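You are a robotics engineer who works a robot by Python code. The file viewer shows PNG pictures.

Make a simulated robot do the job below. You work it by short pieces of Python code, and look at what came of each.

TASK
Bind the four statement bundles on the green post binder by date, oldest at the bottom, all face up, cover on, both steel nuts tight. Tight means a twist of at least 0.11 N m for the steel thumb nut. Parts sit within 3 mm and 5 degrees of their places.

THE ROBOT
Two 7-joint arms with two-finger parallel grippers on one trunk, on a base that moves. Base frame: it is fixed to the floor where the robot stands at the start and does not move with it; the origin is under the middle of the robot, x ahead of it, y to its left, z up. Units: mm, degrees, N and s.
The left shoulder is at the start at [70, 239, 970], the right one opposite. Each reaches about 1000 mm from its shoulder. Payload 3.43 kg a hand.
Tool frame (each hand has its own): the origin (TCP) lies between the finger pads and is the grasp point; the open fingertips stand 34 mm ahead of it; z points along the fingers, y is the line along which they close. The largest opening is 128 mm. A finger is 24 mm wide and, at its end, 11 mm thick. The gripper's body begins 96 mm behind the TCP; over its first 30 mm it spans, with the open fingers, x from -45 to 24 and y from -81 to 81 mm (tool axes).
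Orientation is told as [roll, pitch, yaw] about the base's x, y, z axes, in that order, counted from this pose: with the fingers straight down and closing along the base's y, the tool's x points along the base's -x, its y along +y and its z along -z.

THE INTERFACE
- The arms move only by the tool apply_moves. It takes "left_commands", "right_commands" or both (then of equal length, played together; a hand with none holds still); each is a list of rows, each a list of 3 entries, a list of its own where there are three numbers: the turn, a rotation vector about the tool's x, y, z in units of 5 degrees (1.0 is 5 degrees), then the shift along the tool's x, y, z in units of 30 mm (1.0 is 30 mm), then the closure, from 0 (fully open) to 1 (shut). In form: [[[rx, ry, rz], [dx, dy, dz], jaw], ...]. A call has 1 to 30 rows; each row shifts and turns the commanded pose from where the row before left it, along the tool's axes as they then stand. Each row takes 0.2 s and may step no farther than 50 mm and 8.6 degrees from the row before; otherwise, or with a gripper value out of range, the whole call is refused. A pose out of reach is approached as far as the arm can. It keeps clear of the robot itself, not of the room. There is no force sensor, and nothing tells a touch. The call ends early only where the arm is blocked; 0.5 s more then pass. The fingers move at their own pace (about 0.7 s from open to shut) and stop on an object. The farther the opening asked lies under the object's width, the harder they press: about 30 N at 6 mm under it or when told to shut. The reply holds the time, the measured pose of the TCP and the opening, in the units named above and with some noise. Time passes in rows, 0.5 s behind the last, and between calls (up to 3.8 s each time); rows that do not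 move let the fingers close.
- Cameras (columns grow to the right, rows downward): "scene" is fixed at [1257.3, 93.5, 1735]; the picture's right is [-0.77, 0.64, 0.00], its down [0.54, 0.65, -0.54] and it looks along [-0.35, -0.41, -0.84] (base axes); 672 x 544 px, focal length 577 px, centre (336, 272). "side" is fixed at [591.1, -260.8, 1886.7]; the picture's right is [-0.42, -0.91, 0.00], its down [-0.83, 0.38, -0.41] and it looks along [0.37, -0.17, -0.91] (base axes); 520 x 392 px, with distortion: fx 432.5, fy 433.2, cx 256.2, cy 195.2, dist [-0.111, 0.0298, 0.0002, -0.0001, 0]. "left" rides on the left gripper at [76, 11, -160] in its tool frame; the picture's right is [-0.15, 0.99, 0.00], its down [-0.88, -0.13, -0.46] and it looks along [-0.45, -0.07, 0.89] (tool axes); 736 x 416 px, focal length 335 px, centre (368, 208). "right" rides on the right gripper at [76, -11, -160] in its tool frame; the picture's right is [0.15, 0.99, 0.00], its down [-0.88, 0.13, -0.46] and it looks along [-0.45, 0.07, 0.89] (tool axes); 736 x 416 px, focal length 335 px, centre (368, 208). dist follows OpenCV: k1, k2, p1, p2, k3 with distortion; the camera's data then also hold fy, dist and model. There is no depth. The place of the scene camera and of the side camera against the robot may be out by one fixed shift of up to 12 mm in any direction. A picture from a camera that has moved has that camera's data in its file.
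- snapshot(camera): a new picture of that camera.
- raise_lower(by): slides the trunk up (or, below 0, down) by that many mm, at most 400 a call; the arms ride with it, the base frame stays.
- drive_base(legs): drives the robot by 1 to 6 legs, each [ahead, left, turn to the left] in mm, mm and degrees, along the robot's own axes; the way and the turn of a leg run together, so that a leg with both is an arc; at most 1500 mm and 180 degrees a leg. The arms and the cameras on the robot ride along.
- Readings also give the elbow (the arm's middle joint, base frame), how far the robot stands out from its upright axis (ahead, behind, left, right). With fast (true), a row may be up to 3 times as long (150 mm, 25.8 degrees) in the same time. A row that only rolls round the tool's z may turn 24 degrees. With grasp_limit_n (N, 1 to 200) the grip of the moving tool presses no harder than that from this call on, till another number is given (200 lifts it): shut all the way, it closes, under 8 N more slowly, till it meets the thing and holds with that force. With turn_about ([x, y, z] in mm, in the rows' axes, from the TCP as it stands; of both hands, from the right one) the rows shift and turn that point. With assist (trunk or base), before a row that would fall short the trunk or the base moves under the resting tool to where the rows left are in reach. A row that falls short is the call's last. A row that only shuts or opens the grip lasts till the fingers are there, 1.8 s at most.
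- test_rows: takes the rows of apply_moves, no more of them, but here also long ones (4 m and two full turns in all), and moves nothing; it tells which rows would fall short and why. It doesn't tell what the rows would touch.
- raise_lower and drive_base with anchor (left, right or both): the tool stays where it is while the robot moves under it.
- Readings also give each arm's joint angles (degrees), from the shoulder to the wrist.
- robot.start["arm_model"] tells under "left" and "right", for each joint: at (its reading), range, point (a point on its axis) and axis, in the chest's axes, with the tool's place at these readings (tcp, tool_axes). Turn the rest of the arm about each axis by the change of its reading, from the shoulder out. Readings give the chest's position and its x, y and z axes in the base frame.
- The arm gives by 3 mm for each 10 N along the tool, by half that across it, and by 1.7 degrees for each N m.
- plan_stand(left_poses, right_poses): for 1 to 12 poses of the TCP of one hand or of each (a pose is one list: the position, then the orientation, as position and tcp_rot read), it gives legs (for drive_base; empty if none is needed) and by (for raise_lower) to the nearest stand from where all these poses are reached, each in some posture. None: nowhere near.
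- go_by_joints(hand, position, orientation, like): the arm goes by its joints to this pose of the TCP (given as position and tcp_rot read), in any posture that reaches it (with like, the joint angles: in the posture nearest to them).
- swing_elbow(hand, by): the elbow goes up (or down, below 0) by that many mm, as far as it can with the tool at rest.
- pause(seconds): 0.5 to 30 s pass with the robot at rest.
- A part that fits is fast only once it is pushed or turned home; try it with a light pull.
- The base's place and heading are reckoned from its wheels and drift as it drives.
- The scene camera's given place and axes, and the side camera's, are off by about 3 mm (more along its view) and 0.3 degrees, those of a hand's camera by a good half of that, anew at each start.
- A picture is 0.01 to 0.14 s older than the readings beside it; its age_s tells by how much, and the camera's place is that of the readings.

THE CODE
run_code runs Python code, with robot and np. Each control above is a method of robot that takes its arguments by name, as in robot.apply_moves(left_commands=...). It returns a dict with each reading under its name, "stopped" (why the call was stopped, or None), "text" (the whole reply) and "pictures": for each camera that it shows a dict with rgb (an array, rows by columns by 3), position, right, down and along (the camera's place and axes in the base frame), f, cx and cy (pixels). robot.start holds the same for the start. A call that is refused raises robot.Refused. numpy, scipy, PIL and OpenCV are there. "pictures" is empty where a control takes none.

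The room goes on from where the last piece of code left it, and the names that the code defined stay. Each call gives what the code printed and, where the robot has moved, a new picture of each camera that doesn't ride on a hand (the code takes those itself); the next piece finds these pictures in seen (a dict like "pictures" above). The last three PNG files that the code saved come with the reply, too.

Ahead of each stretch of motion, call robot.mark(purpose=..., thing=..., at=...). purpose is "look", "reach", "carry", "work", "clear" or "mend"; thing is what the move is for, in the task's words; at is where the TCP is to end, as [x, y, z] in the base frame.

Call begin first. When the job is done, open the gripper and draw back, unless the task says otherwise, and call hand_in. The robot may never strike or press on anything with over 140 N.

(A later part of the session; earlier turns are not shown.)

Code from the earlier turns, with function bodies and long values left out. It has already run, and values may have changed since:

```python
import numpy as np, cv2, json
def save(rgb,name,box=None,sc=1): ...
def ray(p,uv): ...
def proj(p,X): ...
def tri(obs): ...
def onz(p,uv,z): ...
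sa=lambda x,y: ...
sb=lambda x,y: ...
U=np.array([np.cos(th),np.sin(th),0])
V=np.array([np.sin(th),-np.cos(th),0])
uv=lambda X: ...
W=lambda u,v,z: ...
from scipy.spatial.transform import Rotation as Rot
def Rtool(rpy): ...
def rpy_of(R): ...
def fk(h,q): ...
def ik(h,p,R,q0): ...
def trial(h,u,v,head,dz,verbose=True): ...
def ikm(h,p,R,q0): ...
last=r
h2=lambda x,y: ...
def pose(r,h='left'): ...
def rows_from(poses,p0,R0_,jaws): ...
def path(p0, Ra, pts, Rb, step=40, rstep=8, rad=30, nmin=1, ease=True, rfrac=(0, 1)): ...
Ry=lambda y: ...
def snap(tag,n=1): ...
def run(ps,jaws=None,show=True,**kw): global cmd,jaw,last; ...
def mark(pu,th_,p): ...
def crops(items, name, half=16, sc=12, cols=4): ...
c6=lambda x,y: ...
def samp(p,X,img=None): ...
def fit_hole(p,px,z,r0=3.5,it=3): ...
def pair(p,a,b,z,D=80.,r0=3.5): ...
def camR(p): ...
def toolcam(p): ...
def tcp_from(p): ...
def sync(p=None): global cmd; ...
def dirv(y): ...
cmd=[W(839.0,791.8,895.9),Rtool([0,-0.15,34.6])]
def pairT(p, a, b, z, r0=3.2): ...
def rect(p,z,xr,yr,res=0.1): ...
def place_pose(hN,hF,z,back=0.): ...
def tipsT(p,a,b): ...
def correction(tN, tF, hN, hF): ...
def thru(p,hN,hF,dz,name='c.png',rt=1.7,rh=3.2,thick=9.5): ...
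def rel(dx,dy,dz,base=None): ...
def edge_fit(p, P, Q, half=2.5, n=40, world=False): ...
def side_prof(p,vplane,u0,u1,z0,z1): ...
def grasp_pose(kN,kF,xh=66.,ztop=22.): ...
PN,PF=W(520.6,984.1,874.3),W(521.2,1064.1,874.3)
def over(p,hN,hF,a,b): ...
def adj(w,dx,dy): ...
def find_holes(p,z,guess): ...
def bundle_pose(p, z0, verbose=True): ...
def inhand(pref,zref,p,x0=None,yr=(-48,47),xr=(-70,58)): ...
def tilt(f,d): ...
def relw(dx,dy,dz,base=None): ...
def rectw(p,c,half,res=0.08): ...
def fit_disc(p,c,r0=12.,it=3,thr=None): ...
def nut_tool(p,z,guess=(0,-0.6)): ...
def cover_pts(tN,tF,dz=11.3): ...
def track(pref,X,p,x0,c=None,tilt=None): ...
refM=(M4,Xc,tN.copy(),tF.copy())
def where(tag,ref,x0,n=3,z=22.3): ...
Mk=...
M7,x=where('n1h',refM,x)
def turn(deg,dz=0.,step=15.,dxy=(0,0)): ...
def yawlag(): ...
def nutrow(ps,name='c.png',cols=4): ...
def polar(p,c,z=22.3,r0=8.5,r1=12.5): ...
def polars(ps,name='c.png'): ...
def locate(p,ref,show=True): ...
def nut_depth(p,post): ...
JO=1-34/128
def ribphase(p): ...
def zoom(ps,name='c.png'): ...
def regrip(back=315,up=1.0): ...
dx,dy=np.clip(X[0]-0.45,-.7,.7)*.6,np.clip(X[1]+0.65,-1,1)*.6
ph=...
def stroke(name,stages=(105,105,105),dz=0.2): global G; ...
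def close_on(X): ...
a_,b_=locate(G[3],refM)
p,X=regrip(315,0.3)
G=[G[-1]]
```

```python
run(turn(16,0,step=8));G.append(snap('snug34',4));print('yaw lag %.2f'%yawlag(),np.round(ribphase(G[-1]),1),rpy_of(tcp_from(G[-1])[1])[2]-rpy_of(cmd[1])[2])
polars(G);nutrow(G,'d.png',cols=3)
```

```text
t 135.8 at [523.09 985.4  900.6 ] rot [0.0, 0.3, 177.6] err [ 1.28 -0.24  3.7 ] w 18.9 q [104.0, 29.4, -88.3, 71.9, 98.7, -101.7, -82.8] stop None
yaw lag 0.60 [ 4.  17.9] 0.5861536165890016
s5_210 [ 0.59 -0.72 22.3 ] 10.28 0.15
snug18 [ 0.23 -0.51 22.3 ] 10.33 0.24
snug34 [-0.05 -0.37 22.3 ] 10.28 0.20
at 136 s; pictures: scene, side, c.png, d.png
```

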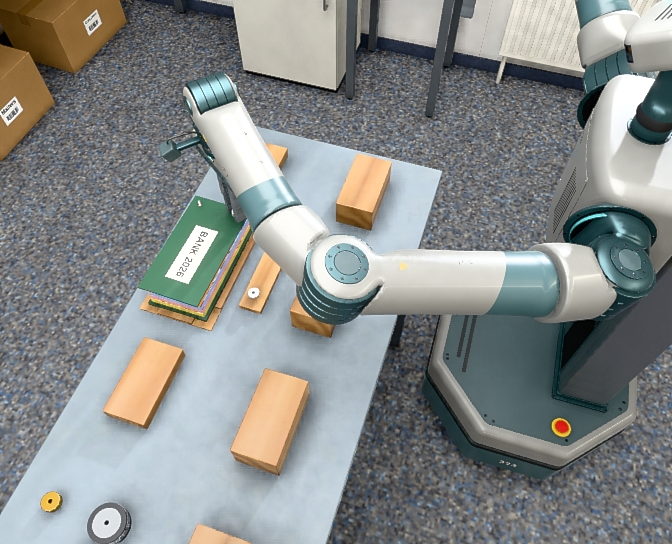

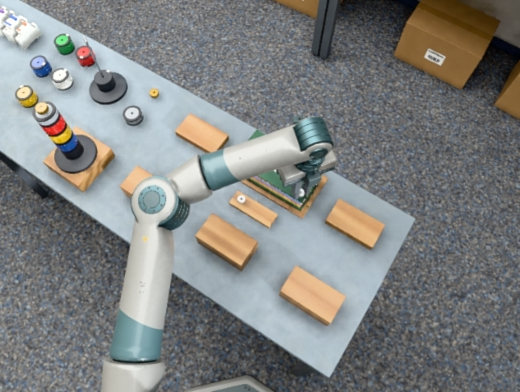

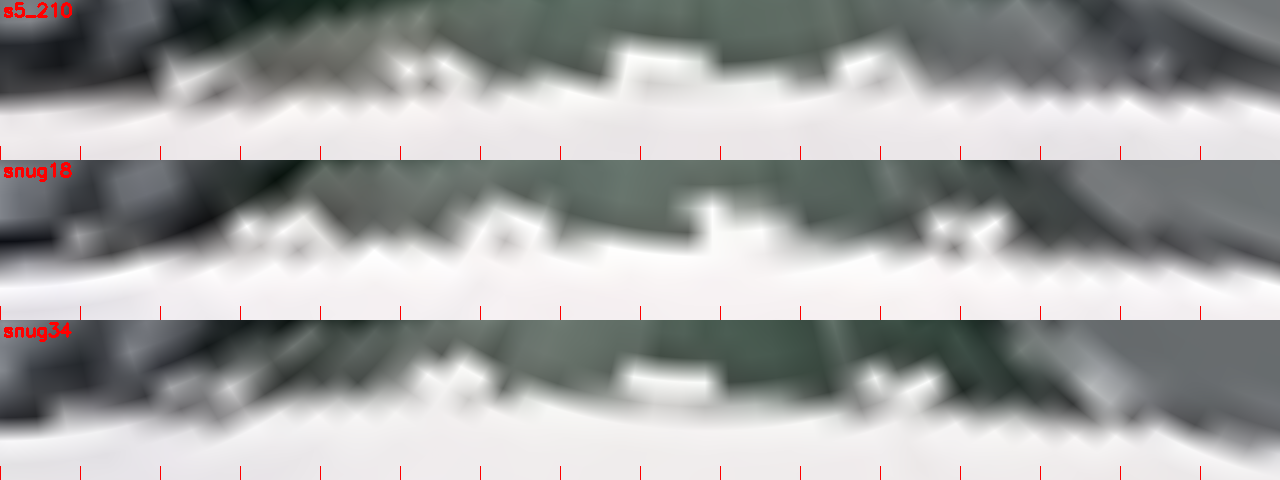

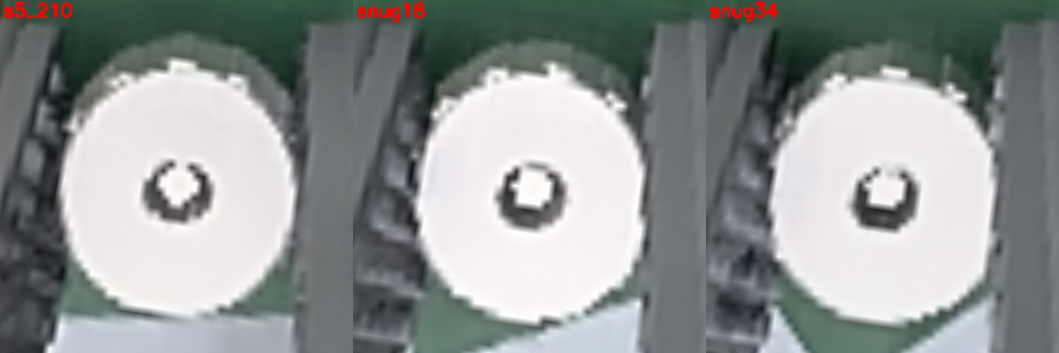

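```python
mark('clear','first steel thumb nut',cmd[0]+[0,0,25])
JN=0.66
run([tuple(cmd)],[JN],grasp_limit_n=12)
cmd[0]=cmd[0]+W(0.5,0,3.0)   # tally of the commanded pose brought back to the readings
N2=W(651.2,903.3,825.8)
mark('reach','second steel thumb nut',N2+[0,0,23])
up=cmd[0].copy();up[2]=926
tg=N2+[0,0,47]
pp=path(cmd[0],cmd[1],[up,tg+[0,0,50]+14*V-10*U,tg],cmd[1],step=17,rad=24)
tot=(55-rpy_of(cmd[1])[2])%360;n=len(pp);print(tot,n)
fr=np.clip((np.arange(1,n+1)-1)/(n-3),0,1)
ps=[(p,cmd[1]@Rot.from_euler('z',-tot*f,degrees=True).as_matrix()) for (p,_),f in zip(pp,fr)]
for p,R in ps: print(uv(p),round(rpy_of(R)[2]))
try: print(robot.test_rows(left_commands=rows_from(ps,*cmd,[JN]*99))['text'])
except Exception as e: print(e)
```

```text
t 136.4 at [523.12 985.17 900.7 ] rot [-0.2, 0.2, 176.9] err [ 1.3  -0.46  3.8 ] w 43.7 q [104.0, 29.4, -88.3, 71.9, 98.7, -101.8, -83.3] stop None
238.00000000000003 13
[522.31 985.64 908.38] 177
[527.84 982.46 922.74] -159
[542.22 974.19 925.44] -135
[556.92 965.74 925.07] -112
[571.63 957.29 924.67] -88
[586.33 948.84 924.28] -64
[601.03 940.39 923.88] -40
[615.74 931.94 923.49] -16
[630.17 923.38 921.53] 7
[641.33 915.43 912.  ] 31
[646.39 910.04 896.86] 55
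[649.6  905.55 880.82] 55
[651.2 903.3 872.8] 55
every row is in reach
at 136 s; pictures: scene, side
```

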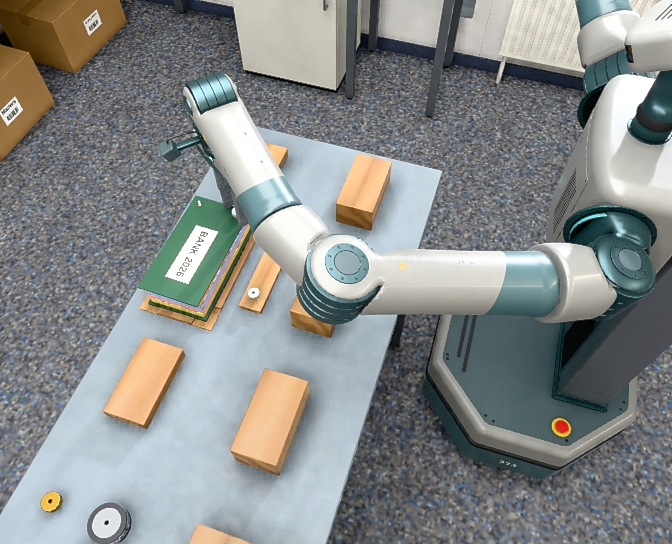

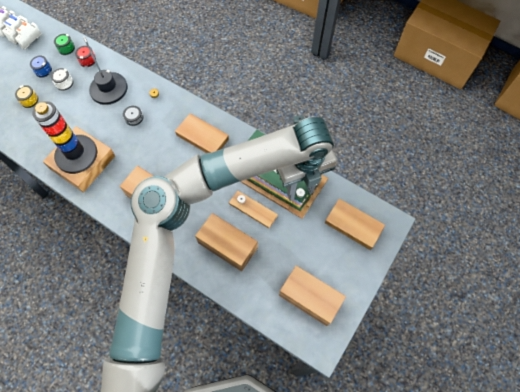

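```python
run(ps,[JN]*len(ps),fast=True)
Q1=snap('n2a',4);save(Q1['rgb'],'l1.png',None,2)
zt=(tcp_from(Q1)[0][2]+last['left_position'][2])/2-825.8
t=toolcam(Q1);c,r,e,n=fit_disc(t,onz(t,proj(Q1,N2)[0],zt),10.4);print(zt,c,r,e,n)
```

```text
t 139.7 at [651.8  903.26 872.5 ] rot [-0.1, -0.3, 55.2] err [ 0.6  -0.04 -0.3 ] w 43.7 q [115.2, 48.5, -107.5, 90.5, 106.1, -91.7, 150.9] stop None
46.98717759695501 [ 0.51  0.34 46.99] 10.658987108595765 0.23895891224049493 120
at 140 s; pictures: scene, side, l1.png
```

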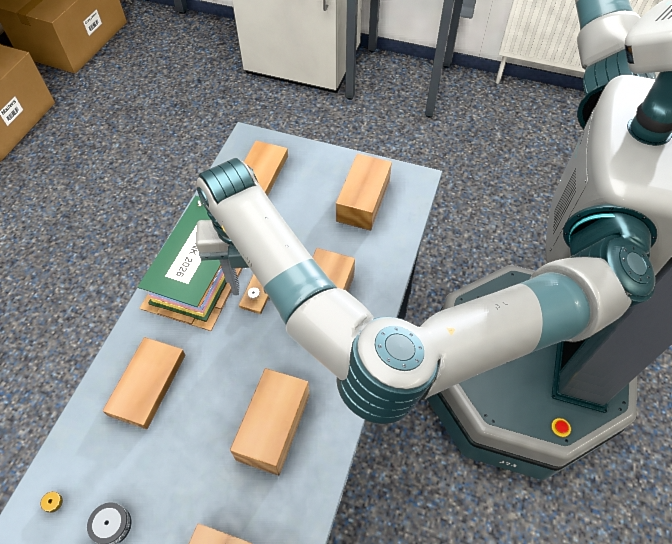

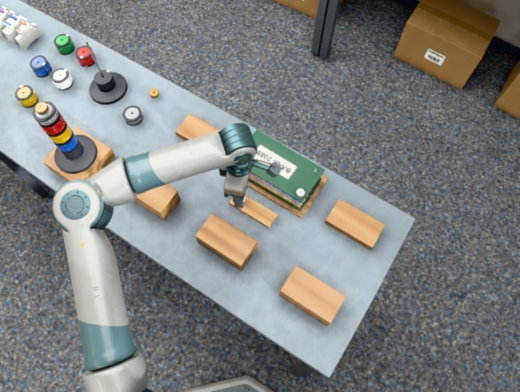

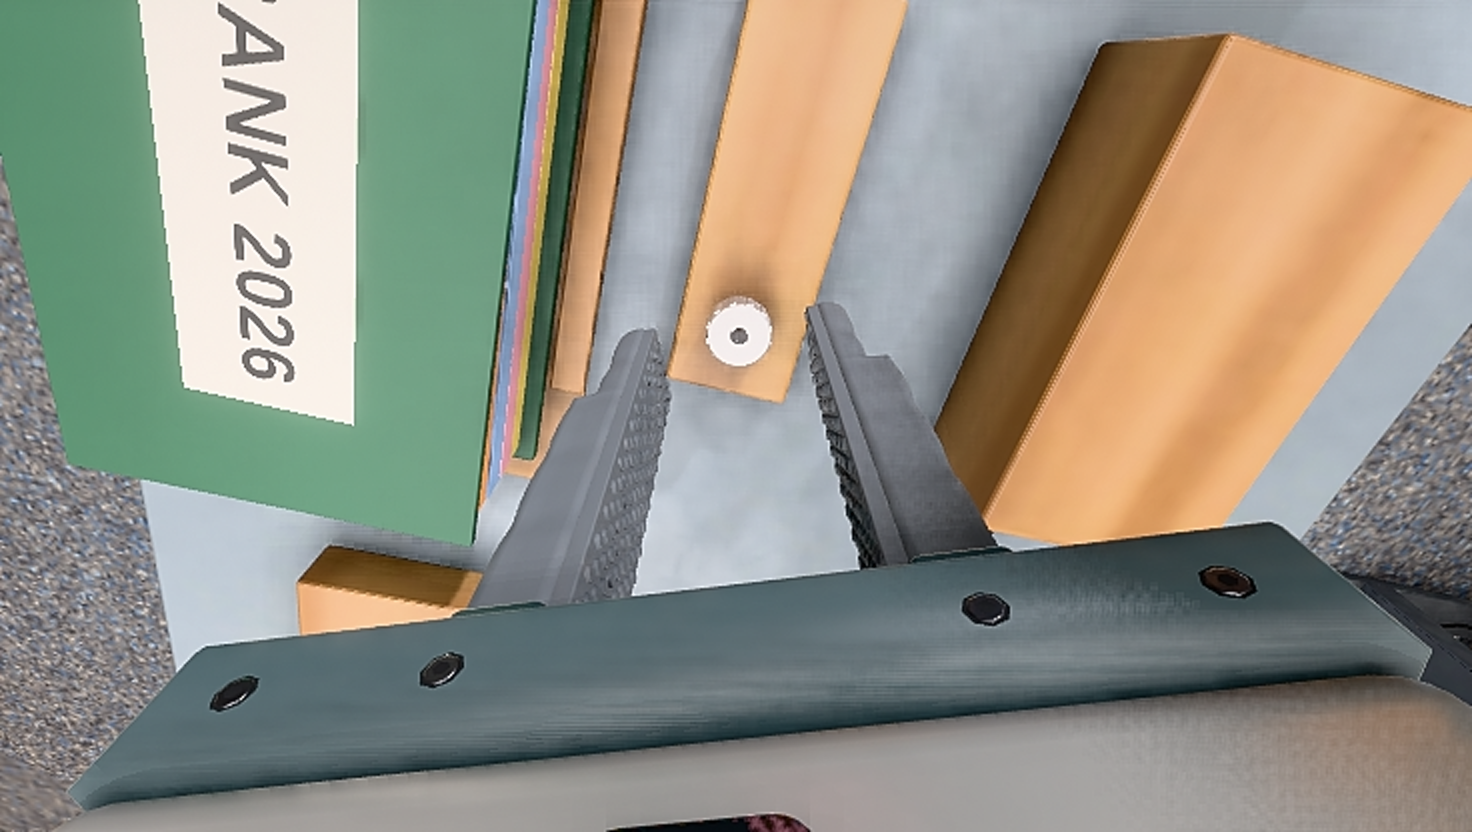

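```python
run([rel(0.4,0.8,7),rel(0.8,1.5,17),rel(0.8,1.5,24.5)])
Q2=snap('n2b',4);ch,c,r=nut_tool(Q2,22.4)
dx,dy=np.clip(ch[0]-0.4,-1.5,1.5),np.clip(ch[1]+0.65,-1.5,1.5)*.7
r=run([rel(dx,dy,0),rel(dx,dy,0)],[0.72,1.0],grasp_limit_n=12)
Q3=snap('n2c',4);ch,c,_=nut_tool(Q3,22.4);zs=[tcp_from(Q2)[0][2],tcp_from(Q3)[0][2],last['left_position'][2]];print(zs)
assert 18.5<r['left_width']<21
nT=np.array([ch[0],ch[1],22.4])
Rn=Ry(70)
p=PF-Rn@np.array([nT[0]+11.5,nT[1],0]);p[2]=874.3+42
mark('carry','second steel thumb nut',PF+[0,0,27])
up=cmd[0].copy();up[2]=924
ps=path(*cmd,[up,p+[0,0,8]+12*U-16*V,p],Rn,step=28,rad=26,rfrac=(.2,.9))
run(ps)
Q4=snap('n2d',4);save(Q4['rgb'],'l1.png',None,2)
nut_tool(Q4,22.4)
a_,b_=locate(Q4,refM)
crops([(Q4,q) for q in proj(toolcam(Q4),[b_,a_])],'c.png',half=16,sc=18,cols=2)
```

```text
t 140.7 at [649.62 901.65 847.9 ] rot [-0.1, -0.2, 55.1] err [-0.26 -0.58 -0.4 ] w 43.7 q [113.2, 49.1, -107.7, 92.1, 104.6, -89.7, 151.7] stop None
nut: hole [-0.07 -1.51 22.4 ] r 2.79 disc [ 0.11 -1.47 22.4 ] r 10.36 e 0.18 120
t 142.3 at [651.99 903.14 848.4 ] rot [0.1, -0.1, 55.0] err [1.44 0.55 0.1 ] w 19.1 q [113.9, 48.9, -109.0, 91.8, 105.4, -89.0, 151.3] stop None
nut: hole [-0.15 -0.68 22.4 ] r 2.82 disc [-0.22 -0.69 22.4 ] r 10.18 e 0.20 120
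[np.float64(849.2576967870415), np.float64(848.7245502272523), 848.4]
t 145.0 at [ 528.97 1057.14  918.1 ] rot [-0.3, -0.3, 70.0] err [-0.8   0.52  1.8 ] w 19.3 q [109.8, 17.5, -105.1, 44.5, 109.0, -97.1, 151.7] stop None
nut: hole [-0.3  -0.76 22.4 ] r 2.82 disc [-0.35 -0.65 22.4 ] r 10.21 e 0.10 120
n2d rot [-0.34 -1.58  4.82] post [-36.87  59.01  39.57] other [11.49 -4.7  41.22]
at 145 s; pictures: scene, side, l1.png, c.png
```

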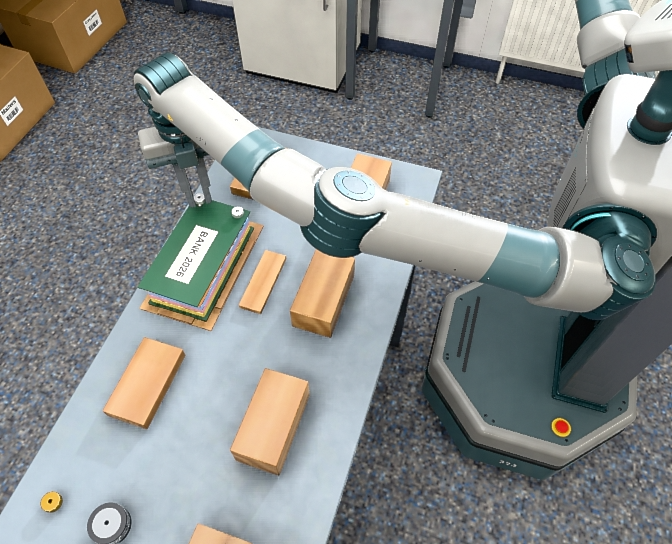

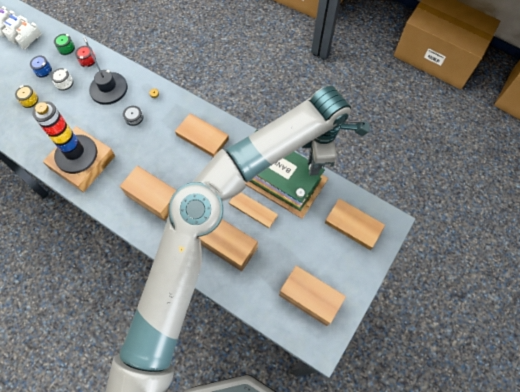

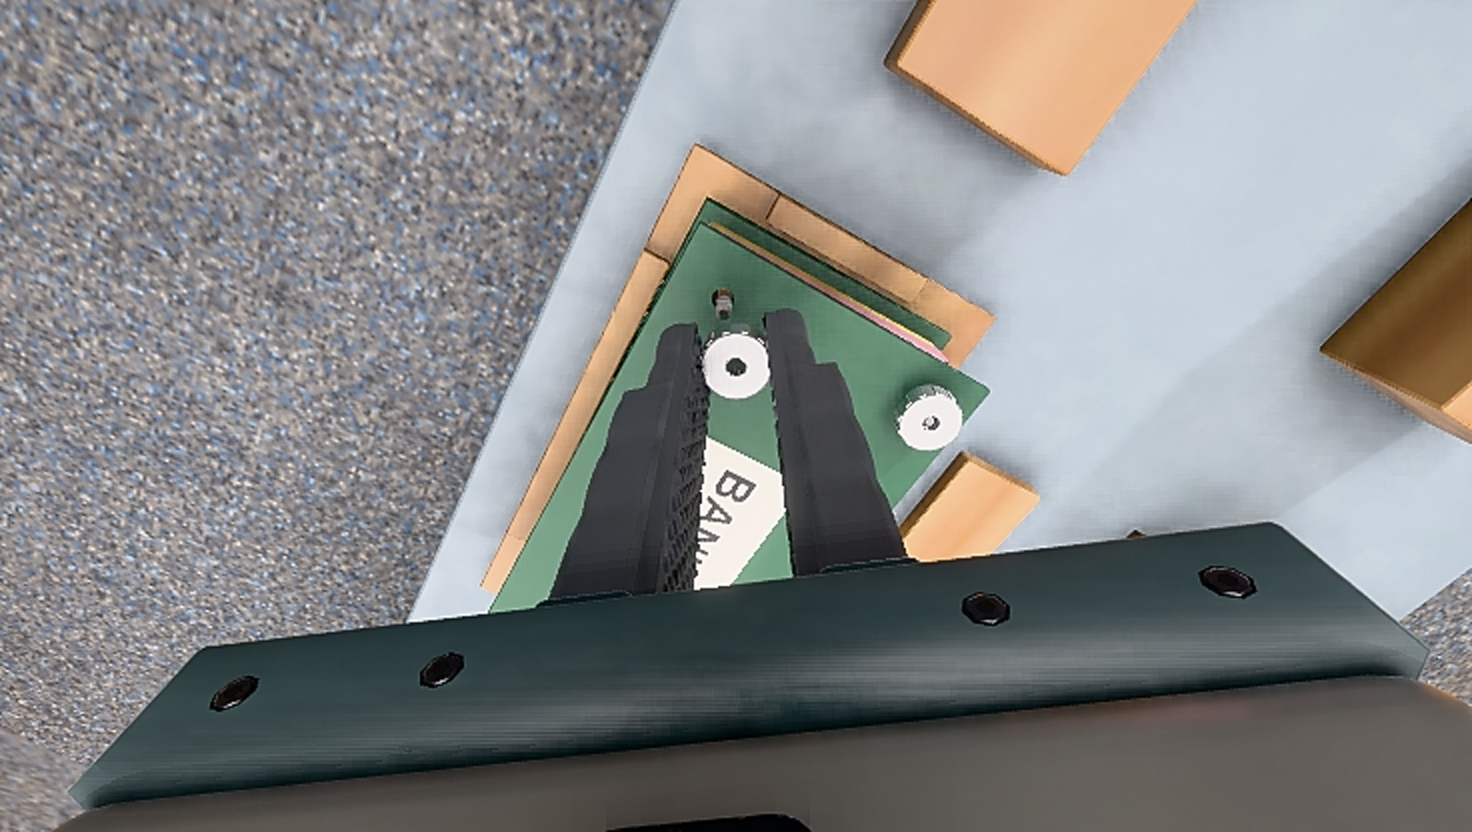

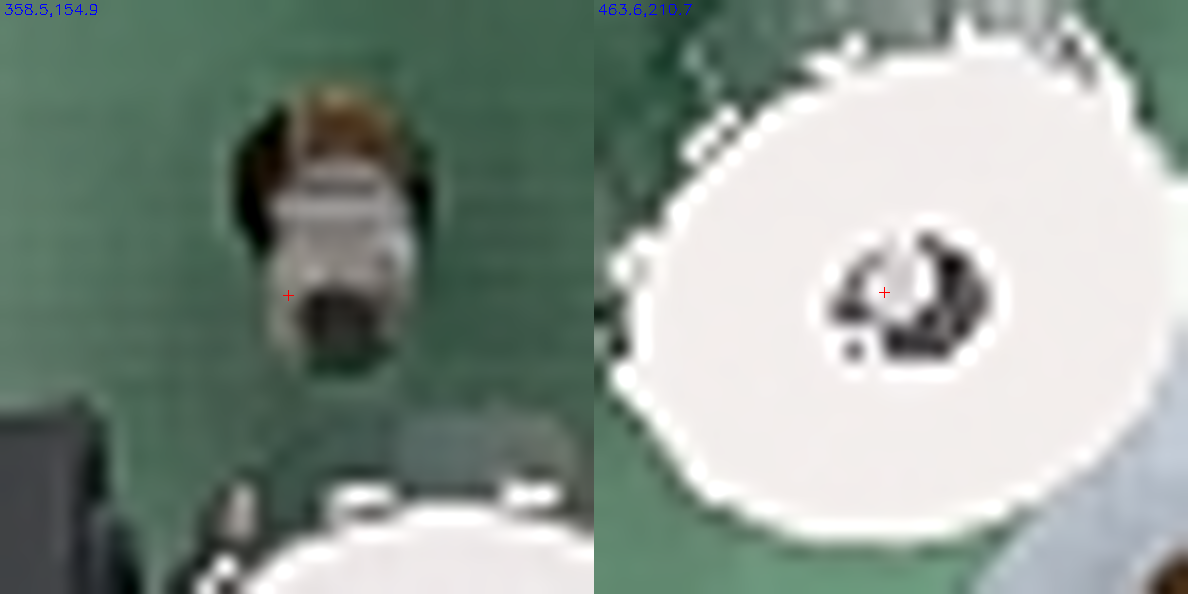

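```python
tN,tF=tipsT(Q4,(464.3,210.3),(361.4,156.4));print(tN,tF,uv(tcp_from(Q4)[0]))
zt=(tN[2]+42.8)/2;t=toolcam(Q4);tN,tF=onz(t,(464.3,210.3),zt),onz(t,(361.4,156.4),zt);print(tN,tF)
nT=np.array([-0.42,-0.7,22.7])
c4,r4,e,n=fit_disc(t,tN-[0,0,1],10.3);print(c4,r4,e)
Xq=cover_pts(tN,tF);Xq=Xq[np.linalg.norm((Xq-tN-[6,-3,11])[:,:2],axis=1)>18];refQ=(Q4,Xq,tF.copy(),tN.copy())
d=tF-nT;z0=cmd[0][2]
run([rel(d[0]*.5,d[1]*.5,1),rel(d[0]+.3,d[1]+.5,3)])
def far_post(tag):
    p=snap(tag,4);t=toolcam(p)
    f,nn=locate(p,refQ,show=False)
    zc=zt-(z0-cmd[0][2]);zr=(tcp_from(p)[0][2]+last['left_position'][2])/2-875.3
    c,r,e,n=fit_disc(t,nn-[0,0,1],10.3);q=proj(t,c)[0]
    out=[onz(t,q,z-1)-c4+tF for z in (zc,zr)]
    print(tag,'by cover',f,'by near nut (cmd z, read z)',out[0],out[1],'nut',nT)
    return p,f,out
Q5,f,out=far_post('n2e')
```

```text
[-38.95  60.47  43.75] [ 9.43 -3.24 43.75] [ 528.44 1056.48  917.29]
[-38.68  60.35  43.28] [ 9.59 -3.21 43.28]
[-38.94  60.56  42.28] 10.589518161852132 0.12357837122749249
t 145.9 at [ 523.37 1065.43  914.1 ] rot [-0.3, -0.3, 70.0] err [0.53 0.92 0.8 ] w 19.3 q [108.9, 15.3, -105.0, 40.4, 108.7, -97.5, 149.9] stop None
n2e by cover [-0.35  0.15 40.22] by near nut (cmd z, read z) [-0.29  0.12 40.28] [ 0.55 -0.24 38.94] nut [-0.42 -0.7  22.7 ]
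at 146 s; pictures: scene, side
```

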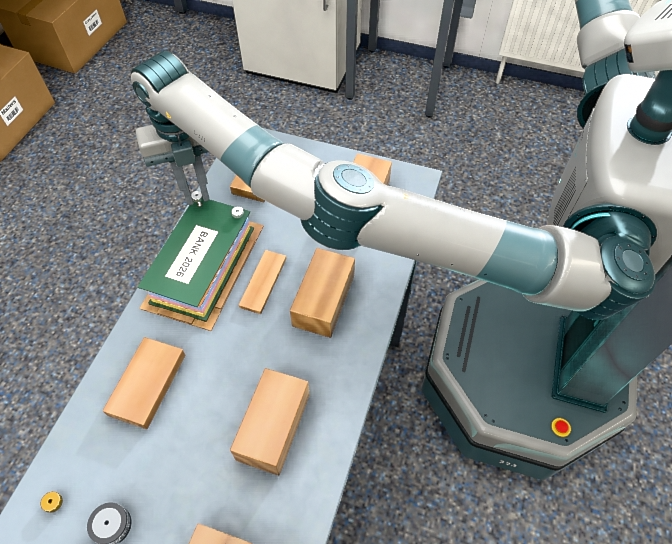

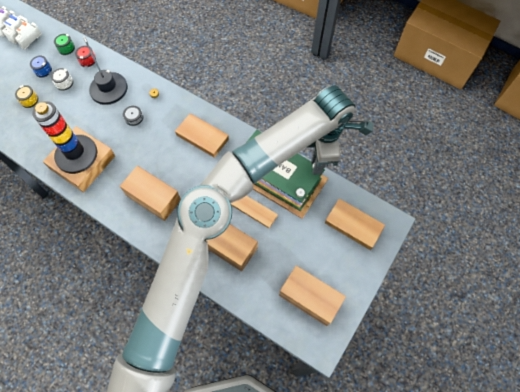

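```python
run([rel(0.15,0.8,1),rel(0.15,0.8,3.5),rel(0.2,0.8,6.5)])
Q6,f,out=far_post('n2f');nut_tool(Q6,22.7)
```

```text
t 147.1 at [ 523.21 1065.68  907.6 ] rot [-0.3, -0.3, 70.0] err [1.02 1.68 0.8 ] w 19.3 q [109.2, 15.8, -107.0, 41.9, 110.3, -96.0, 150.5] stop None
n2f by cover [ 2.4  -1.71 29.19] by near nut (cmd z, read z) [-0.32 -0.27 33.78] [ 0.82 -0.75 32.02] nut [-0.42 -0.7  22.7 ]
nut: hole [-0.43 -0.79 22.7 ] r 2.83 disc [-0.47 -0.66 22.7 ] r 10.25 e 0.10 120
at 147 s; pictures: scene, side
```

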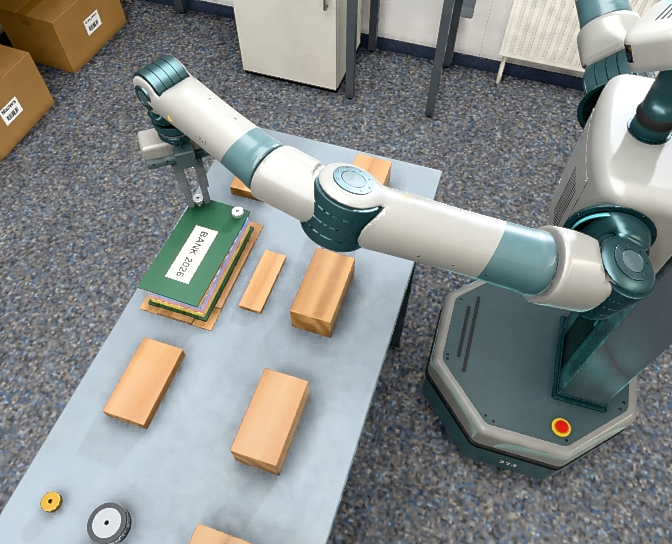

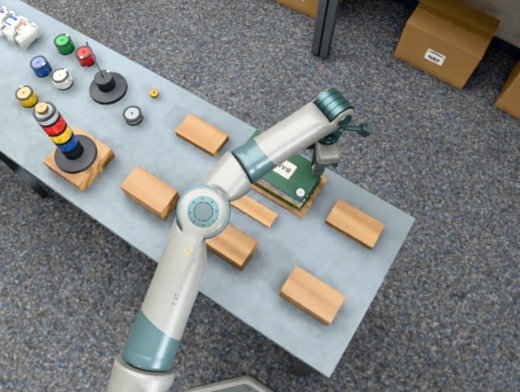

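```python
run([rel(0.3,0.2,2),rel(0.4,0.3,4.5),rel(0.4,0.3,6.5),rel(0.4,0.3,8.3)])
Q7,f,out=far_post('n2g')
nutrow([Q6,Q7,M7],'d.png',cols=3);zoom([Q6,Q7,Mk,M7],'e.png')
```

```text
t 148.2 at [ 522.17 1064.9   901.4 ] rot [-0.4, -0.2, 69.8] err [0.47 0.89 2.9 ] w 19.3 q [108.8, 16.0, -106.9, 42.7, 110.0, -95.4, 151.0] stop None
n2g by cover [ 1.94 -1.86 23.36] by near nut (cmd z, read z) [ 0.45 -0.95 25.48] [-0.15 -0.7  26.37] nut [-0.42 -0.7  22.7 ]
at 148 s; pictures: scene, side, d.png, e.png
```

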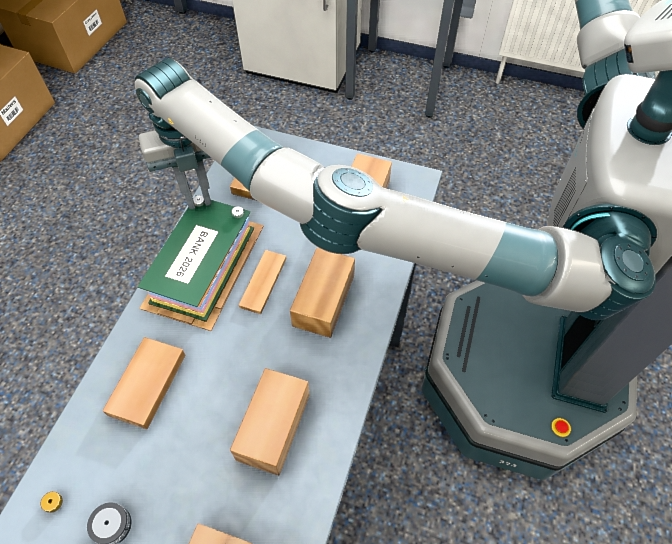

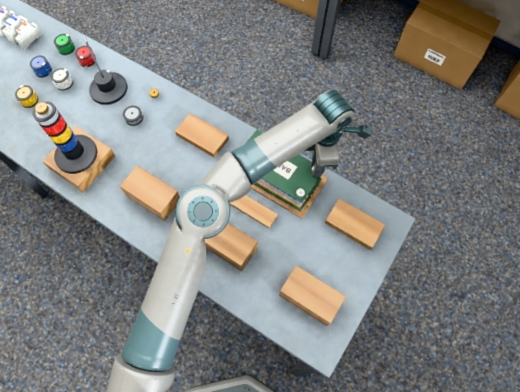

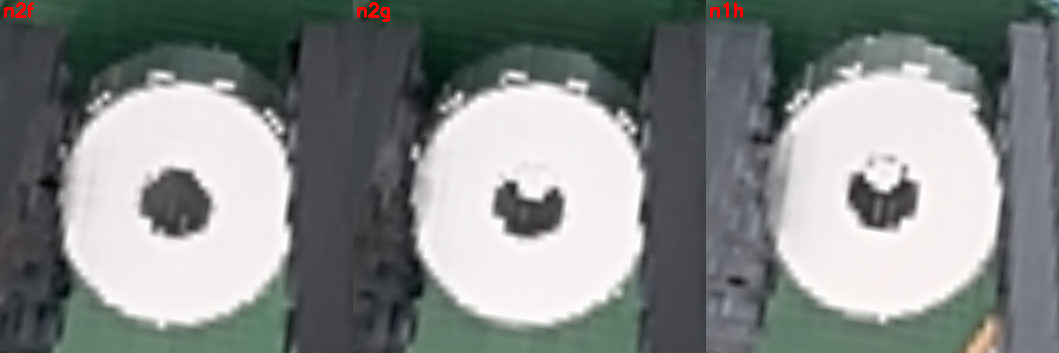

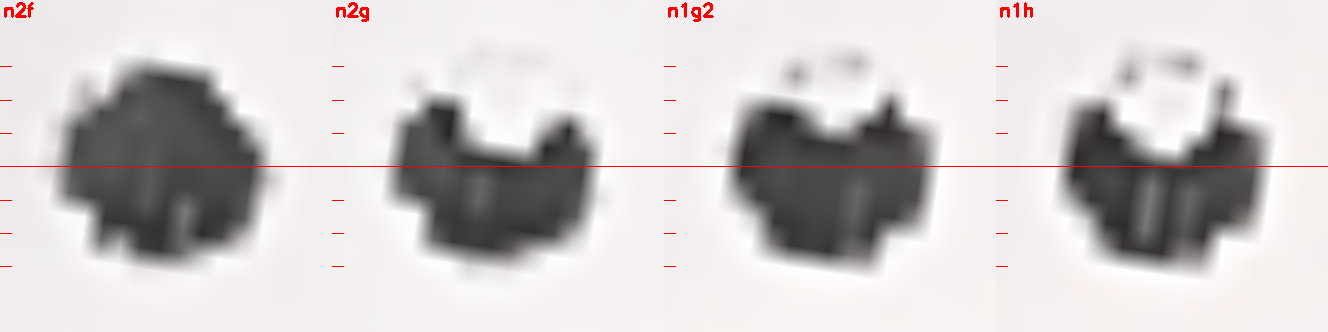

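```python
mark('work','second steel thumb nut',cmd[0])
ps=turn(315,0.5)
print(robot.test_rows(left_commands=rows_from(ps,*cmd,[1]*99))['text'])
ph0=ribphase(Q7);run(ps);R1=snap('b1_315',4);print('phase',np.round(ph0,1),np.round(ribphase(R1),1),'yaw lag %.2f'%yawlag())
def regrip2(depth,up=0.8):
    run([rel(0,0,-up)],[JO])
    run(turn(-315,0,step=23))
    p=snap('back',3);t=toolcam(p)
    z=(tcp_from(p)[0][2]+last['left_position'][2])/2-875.3-depth
    c,r,e,n=fit_disc(t,[0.4,-0.7,z],10.3);print('   nut',c,'r %.2f e %.2f'%(r,e))
    return p,c
pb,X=regrip2(3.0,1.5)
nutrow([Q7,R1,pb],'d.png',cols=3);zoom([Q7,R1,pb],'e.png')
```

```text
every row is in reach
t 152.9 at [ 521.66 1064.58  900.6 ] rot [-0.1, 0.1, 114.9] err [-0.03  0.57  2.6 ] w 19.3 q [104.2, 16.8, -92.3, 42.6, 97.6, -101.0, -162.8] stop None
phase [22.1 19.3] [22.6 20.3] yaw lag -0.10
t 153.7 at [ 522.35 1064.43  900.7 ] rot [-0.3, 0.1, 114.7] err [0.66 0.42 1.2 ] w 34.0 q [104.2, 16.8, -92.3, 42.5, 97.5, -101.0, -163.0] stop None
t 157.1 at [ 521.32 1064.37  900.5 ] rot [0.0, 0.0, 70.1] err [-0.37  0.36  1.  ] w 34.0 q [108.4, 16.2, -105.9, 42.6, 109.6, -95.7, 151.2] stop None
   nut [-0.4  -1.04 21.99] r 10.33 e 0.05
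at 157 s; pictures: scene, side, d.png, e.png
```

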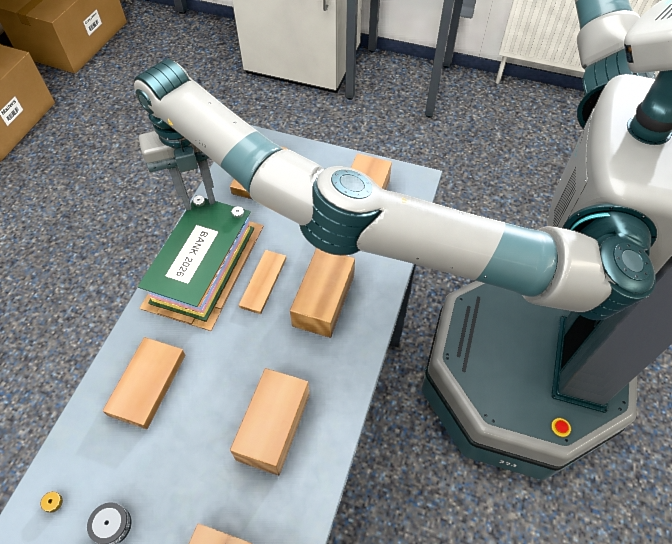

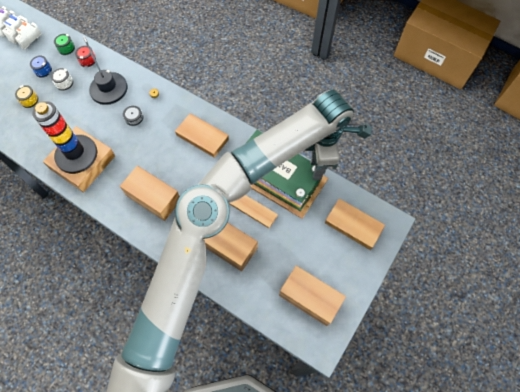

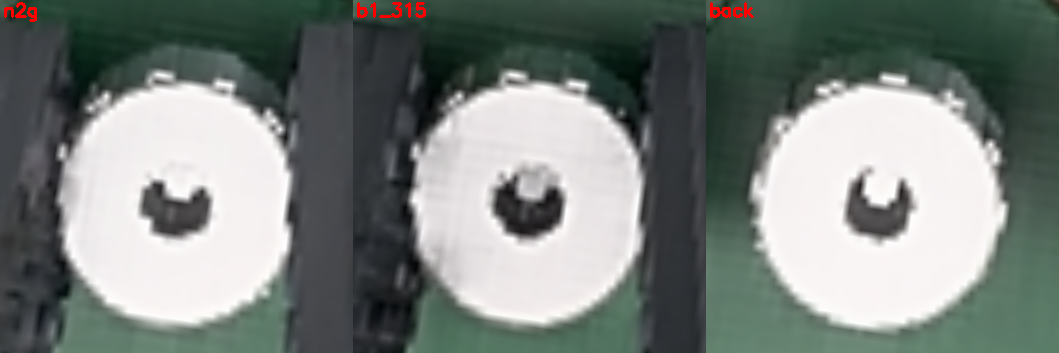

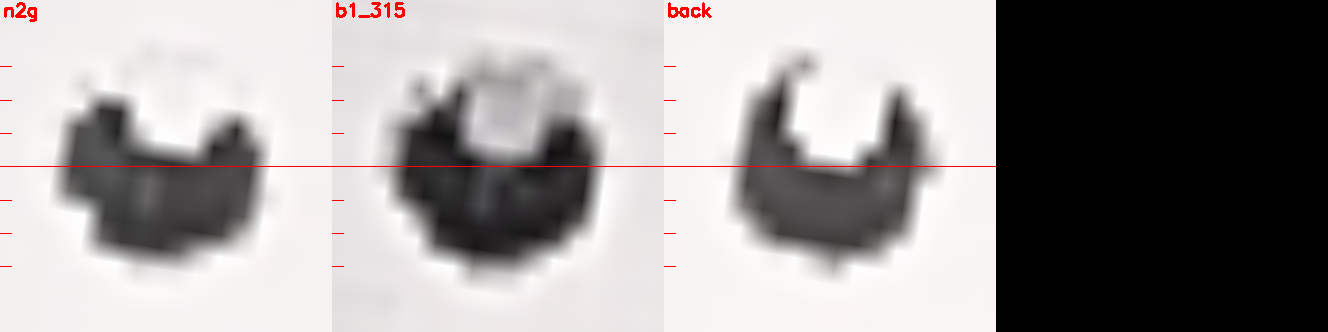

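```python
H2=[]
def close2(X):
    dx,dy=np.clip(X[0]-0.3,-1,1)*.6,np.clip(X[1]+0.65,-1,1)*.6;dz=float(np.clip(X[2]-24,0,1.2))
    run([rel(dx,dy,dz),rel(dx,dy,dz)],[0.78,1.0])
for k,depth in ((2,2.3),(3,1.6)):
    close2(X)
    slip=stroke('b%d'%k,stages=(315,),dz=0.5);H2+=G
    if slip: print('slip');break
    pb,X=regrip2(depth,0.5)
nutrow(H2,'d.png',cols=4);zoom(H2,'e.png')
```

```text
t 158.5 at [ 521.77 1064.41  900.2 ] rot [0.0, -0.1, 70.1] err [-0.4   0.48  0.7 ] w 19.2 q [108.4, 16.3, -105.8, 42.6, 109.5, -95.8, 151.2] stop None
phase [ 6.5 18.5]
t 163.3 at [ 522.66 1063.56  899.2 ] rot [-0.3, 0.0, 115.1] err [ 0.49 -0.38  0.2 ] w 19.2 q [104.1, 17.1, -92.5, 43.2, 97.8, -100.7, -162.3] stop None
   yaw lag 0.10 phase [ 7.  19.7] d 0.4
t 164.0 at [ 522.64 1063.78  901.6 ] rot [-0.3, 0.0, 115.0] err [ 0.47 -0.15  2.1 ] w 34.1 q [104.2, 16.8, -92.5, 42.6, 97.7, -101.0, -162.7] stop None
t 167.3 at [ 523.18 1064.24  902.1 ] rot [0.2, -0.4, 70.0] err [1.01 0.3  2.6 ] w 34.1 q [108.1, 16.2, -105.2, 42.3, 108.8, -96.3, 150.9] stop None
   nut [ 0.05 -0.68 23.94] r 10.40 e 0.10
t 168.5 at [ 523.59 1064.15  902.1 ] rot [0.2, 0.1, 70.0] err [1.29 0.29 2.6 ] w 19.0 q [108.0, 16.5, -105.0, 42.7, 108.8, -96.1, 151.0] stop None
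phase [21.7 19.3]
t 173.3 at [ 523.51 1064.09  900.  ] rot [-0.1, 0.0, 115.0] err [1.21 0.24 1.  ] w 19.0 q [103.5, 17.1, -90.6, 42.8, 96.2, -101.4, -162.6] stop None
   yaw lag 0.00 phase [21.6 15. ] d -0.2
t 173.9 at [ 524.36 1064.99  900.6 ] rot [-0.1, -0.1, 115.0] err [2.06 1.13 1.1 ] w 34.2 q [103.5, 16.9, -90.6, 42.4, 96.2, -101.6, -162.8] stop None
t 177.5 at [ 522.59 1063.87  901.9 ] rot [0.0, 0.0, 70.1] err [0.29 0.01 2.4 ] w 34.2 q [107.8, 16.5, -103.9, 42.7, 107.9, -96.4, 151.4] stop None
   nut [ 0.19 -1.79 25.24] r 10.39 e 0.10
at 178 s; pictures: scene, side, d.png, e.png
```

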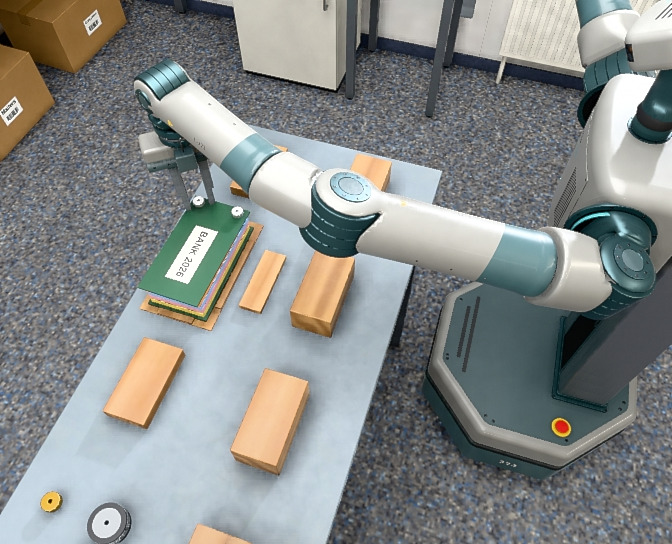

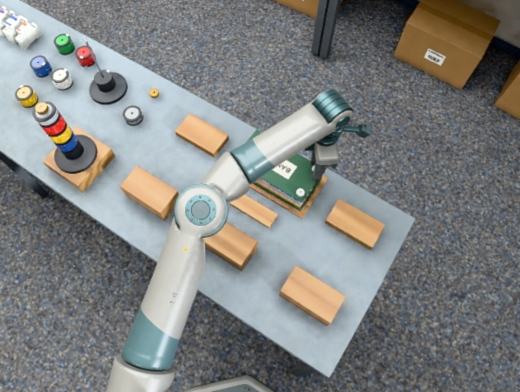

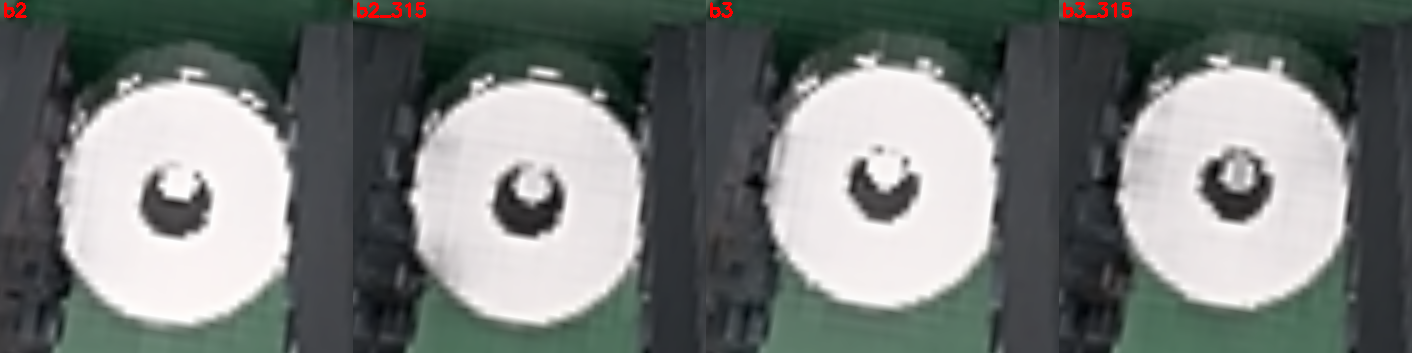

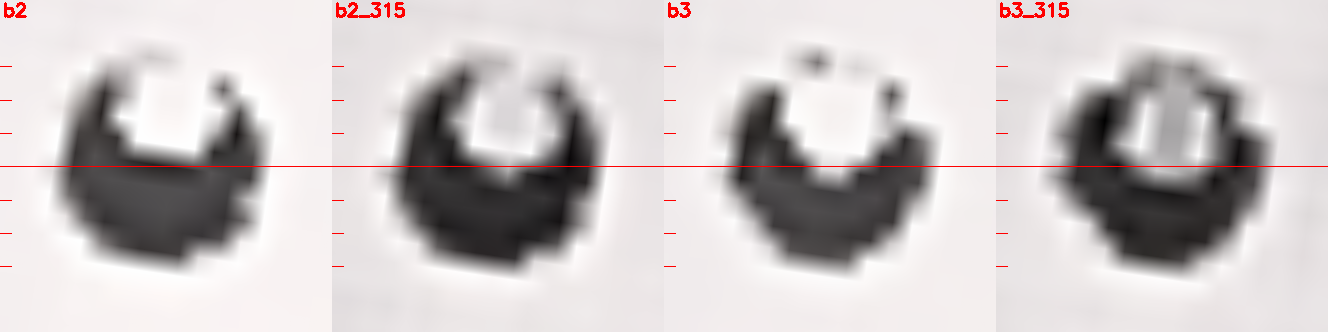

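```python
close2(X)
slip=stroke('b4',stages=(210,105),dz=0.3);H2=list(G)
if not slip:
    pb,X=regrip2(0.9,0.3);close2(X)
    slip=stroke('b5',stages=(160,),dz=0.3);H2+=G
print(slip)
nutrow(H2,'d.png',cols=4);zoom(H2,'e.png')
```

```text
t 178.8 at [ 524.93 1064.64  900.4 ] rot [0.0, -0.3, 70.2] err [2.22 0.35 2.1 ] w 18.7 q [108.4, 16.4, -106.3, 42.7, 109.7, -95.7, 151.1] stop None
phase [ 7.6 19.3]
t 182.6 at [ 521.79 1065.49  898.3 ] rot [0.1, 0.0, -140.3] err [-0.92  1.2   0.3 ] w 18.7 q [105.0, 16.9, -95.2, 42.8, 100.4, -99.6, -58.1] stop None
   yaw lag -0.30 phase [ 7.4 17.3] d -0.2
t 184.6 at [ 522.87 1063.22  897.5 ] rot [0.0, 0.0, 115.2] err [ 0.16 -1.07 -0.2 ] w 18.7 q [103.8, 17.3, -91.3, 43.2, 97.0, -101.1, -162.2] stop None
   yaw lag 0.20 phase [ 7.5 22. ] d 0.0
t 185.2 at [ 523.71 1064.7   901.4 ] rot [0.0, -0.1, 115.2] err [1.   0.41 3.4 ] w 34.0 q [103.8, 17.0, -91.3, 42.6, 97.0, -101.3, -162.6] stop None
t 188.5 at [ 522.99 1064.35  901.5 ] rot [0.1, -0.3, 70.1] err [0.27 0.06 3.5 ] w 34.0 q [107.9, 16.0, -104.6, 41.7, 108.4, -96.7, 150.8] stop None
   nut [ 0.15 -1.63 25.41] r 10.42 e 0.10
t 189.8 at [ 523.88 1064.8   899.4 ] rot [0.0, -0.1, 70.0] err [0.74 0.1  2.6 ] w 19.1 q [107.9, 16.5, -104.5, 42.8, 108.2, -96.1, 151.3] stop None
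phase [22.1 20.5]
t 192.6 at [ 522.05 1064.71  899.1 ] rot [-0.1, -0.2, -90.3] err [-1.1   0.01  2.6 ] w 19.1 q [105.5, 16.9, -97.2, 42.7, 102.1, -98.7, -8.4] stop None
   yaw lag -0.30 phase [22. 13.] d -0.1
False
at 193 s; pictures: scene, side, d.png, e.png
```

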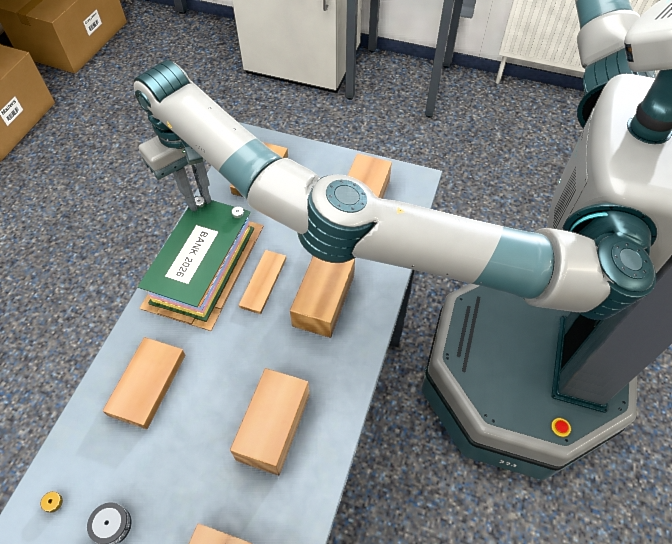

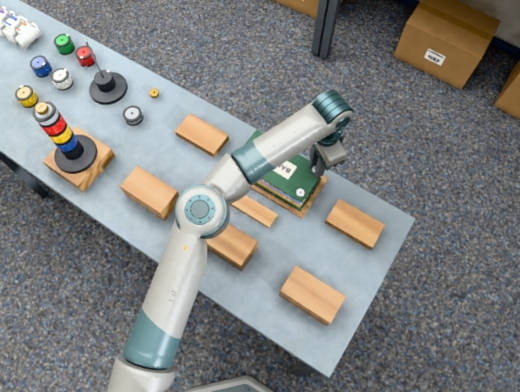

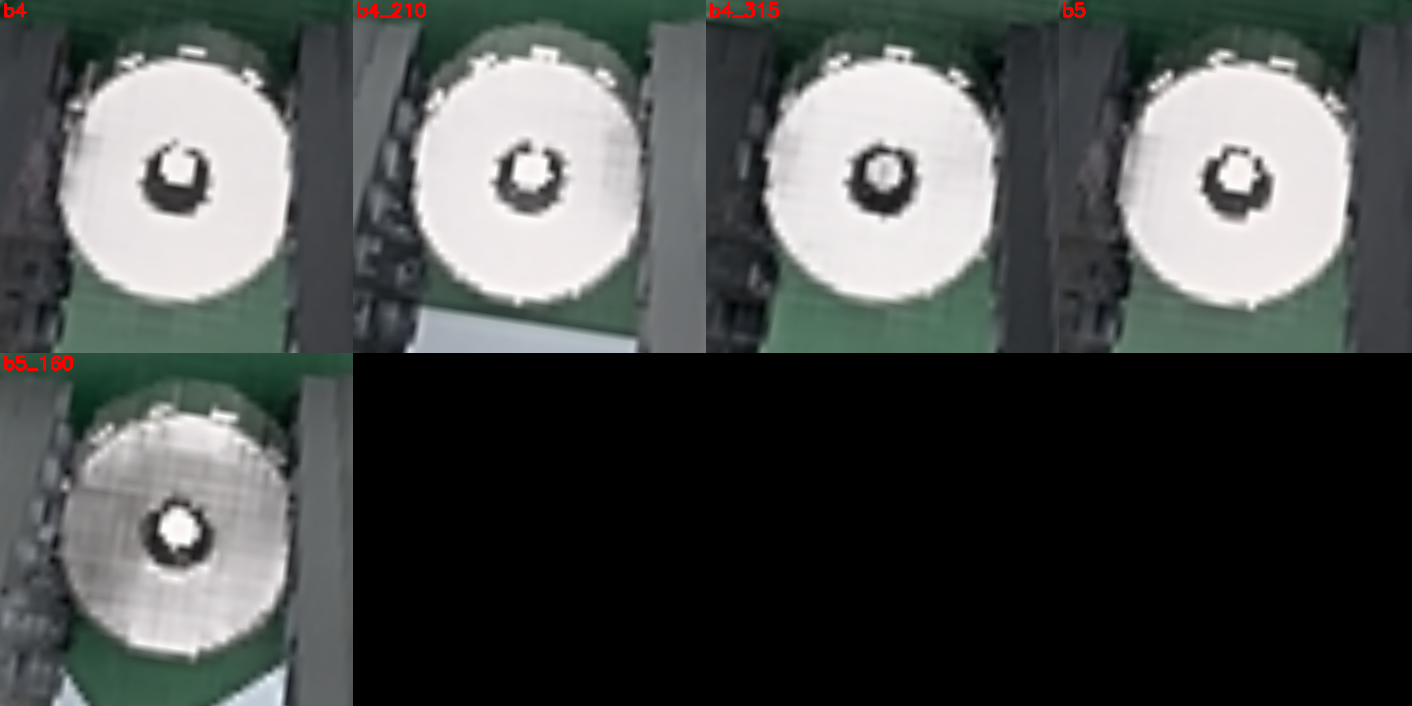

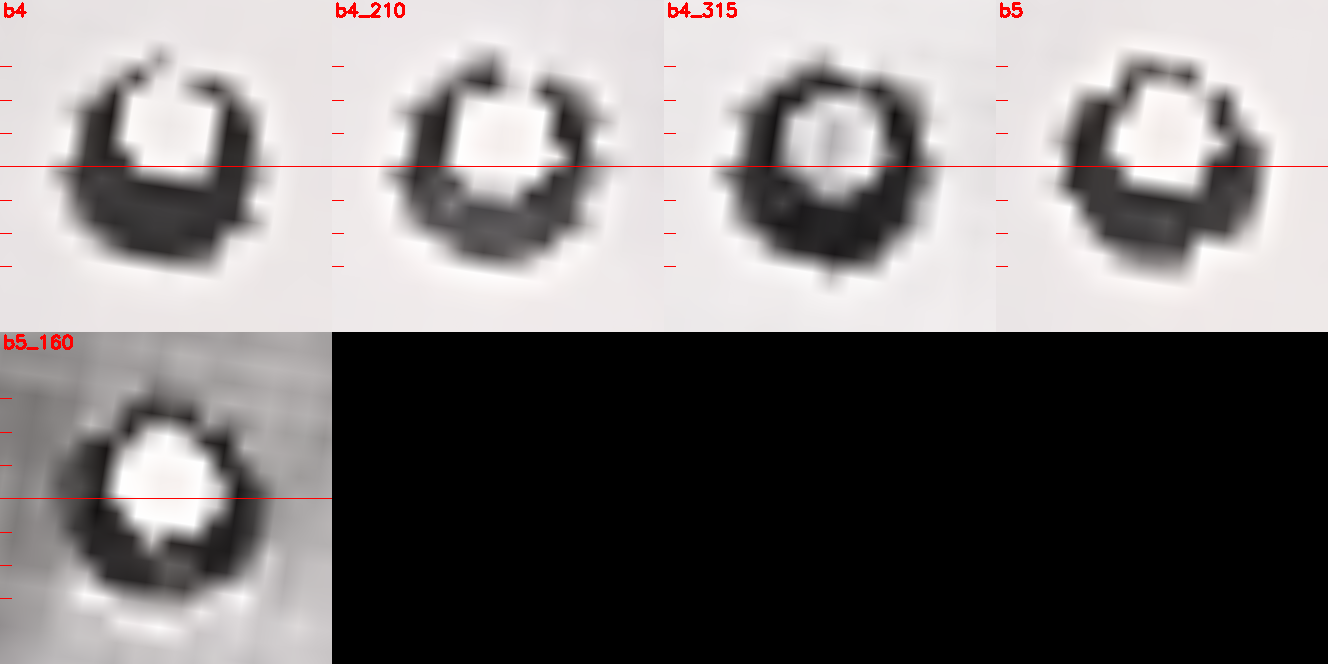

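```python
G=[G[-1]];ph0=ribphase(G[0])[0];tot=0
for a_ in (28,14,14,14,14,14,14,14,14):
    run(turn(a_,0,step=14),grasp_limit_n=18);tot+=a_;G.append(snap('snug%d'%tot,4));d=(ribphase(G[-1])[0]-ph0+15)%30-15
    print('   tot',tot,'yaw lag %.2f'%yawlag(),'by camera %.2f'%((rpy_of(tcp_from(G[-1])[1])[2]-rpy_of(cmd[1])[2]+180)%360-180),'slip %.1f'%d)
    if yawlag()>0.3 or abs(d)>3: break
polars(G[-4:]);nutrow(G[-4:],'d.png',cols=4)
```

```text
t 193.6 at [ 521.99 1064.43  899.  ] rot [0.0, -0.2, -118.0] err [-1.16 -0.27  2.5 ] w 19.1 q [104.6, 17.0, -94.5, 42.7, 99.8, -99.7, -35.8] stop None
   tot 28 yaw lag -0.00 by camera 0.09 slip 0.5
t 194.3 at [ 521.87 1064.24  899.  ] rot [-0.1, -0.1, -132.0] err [-1.27 -0.46  2.5 ] w 19.1 q [105.3, 16.7, -96.5, 42.2, 101.4, -99.4, -50.3] stop None
   tot 42 yaw lag -0.00 by camera 0.08 slip 0.9
t 195.0 at [ 522.3  1064.51  899.2 ] rot [-0.2, -0.1, -145.8] err [-0.85 -0.19  2.7 ] w 19.2 q [104.9, 16.7, -95.0, 42.1, 100.3, -99.9, -64.0] stop None
   tot 56 yaw lag 0.20 by camera 0.24 slip -3.4
b5_160 [ 1.69 -0.51 22.3 ] 10.19 0.20
snug28 [ 1.62 -0.63 22.3 ] 10.18 0.15
snug42 [ 1.58 -0.65 22.3 ] 10.23 0.14
snug56 [ 1.26 -0.63 22.3 ] 10.19 0.16
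at 195 s; pictures: scene, side, c.png, d.png
```

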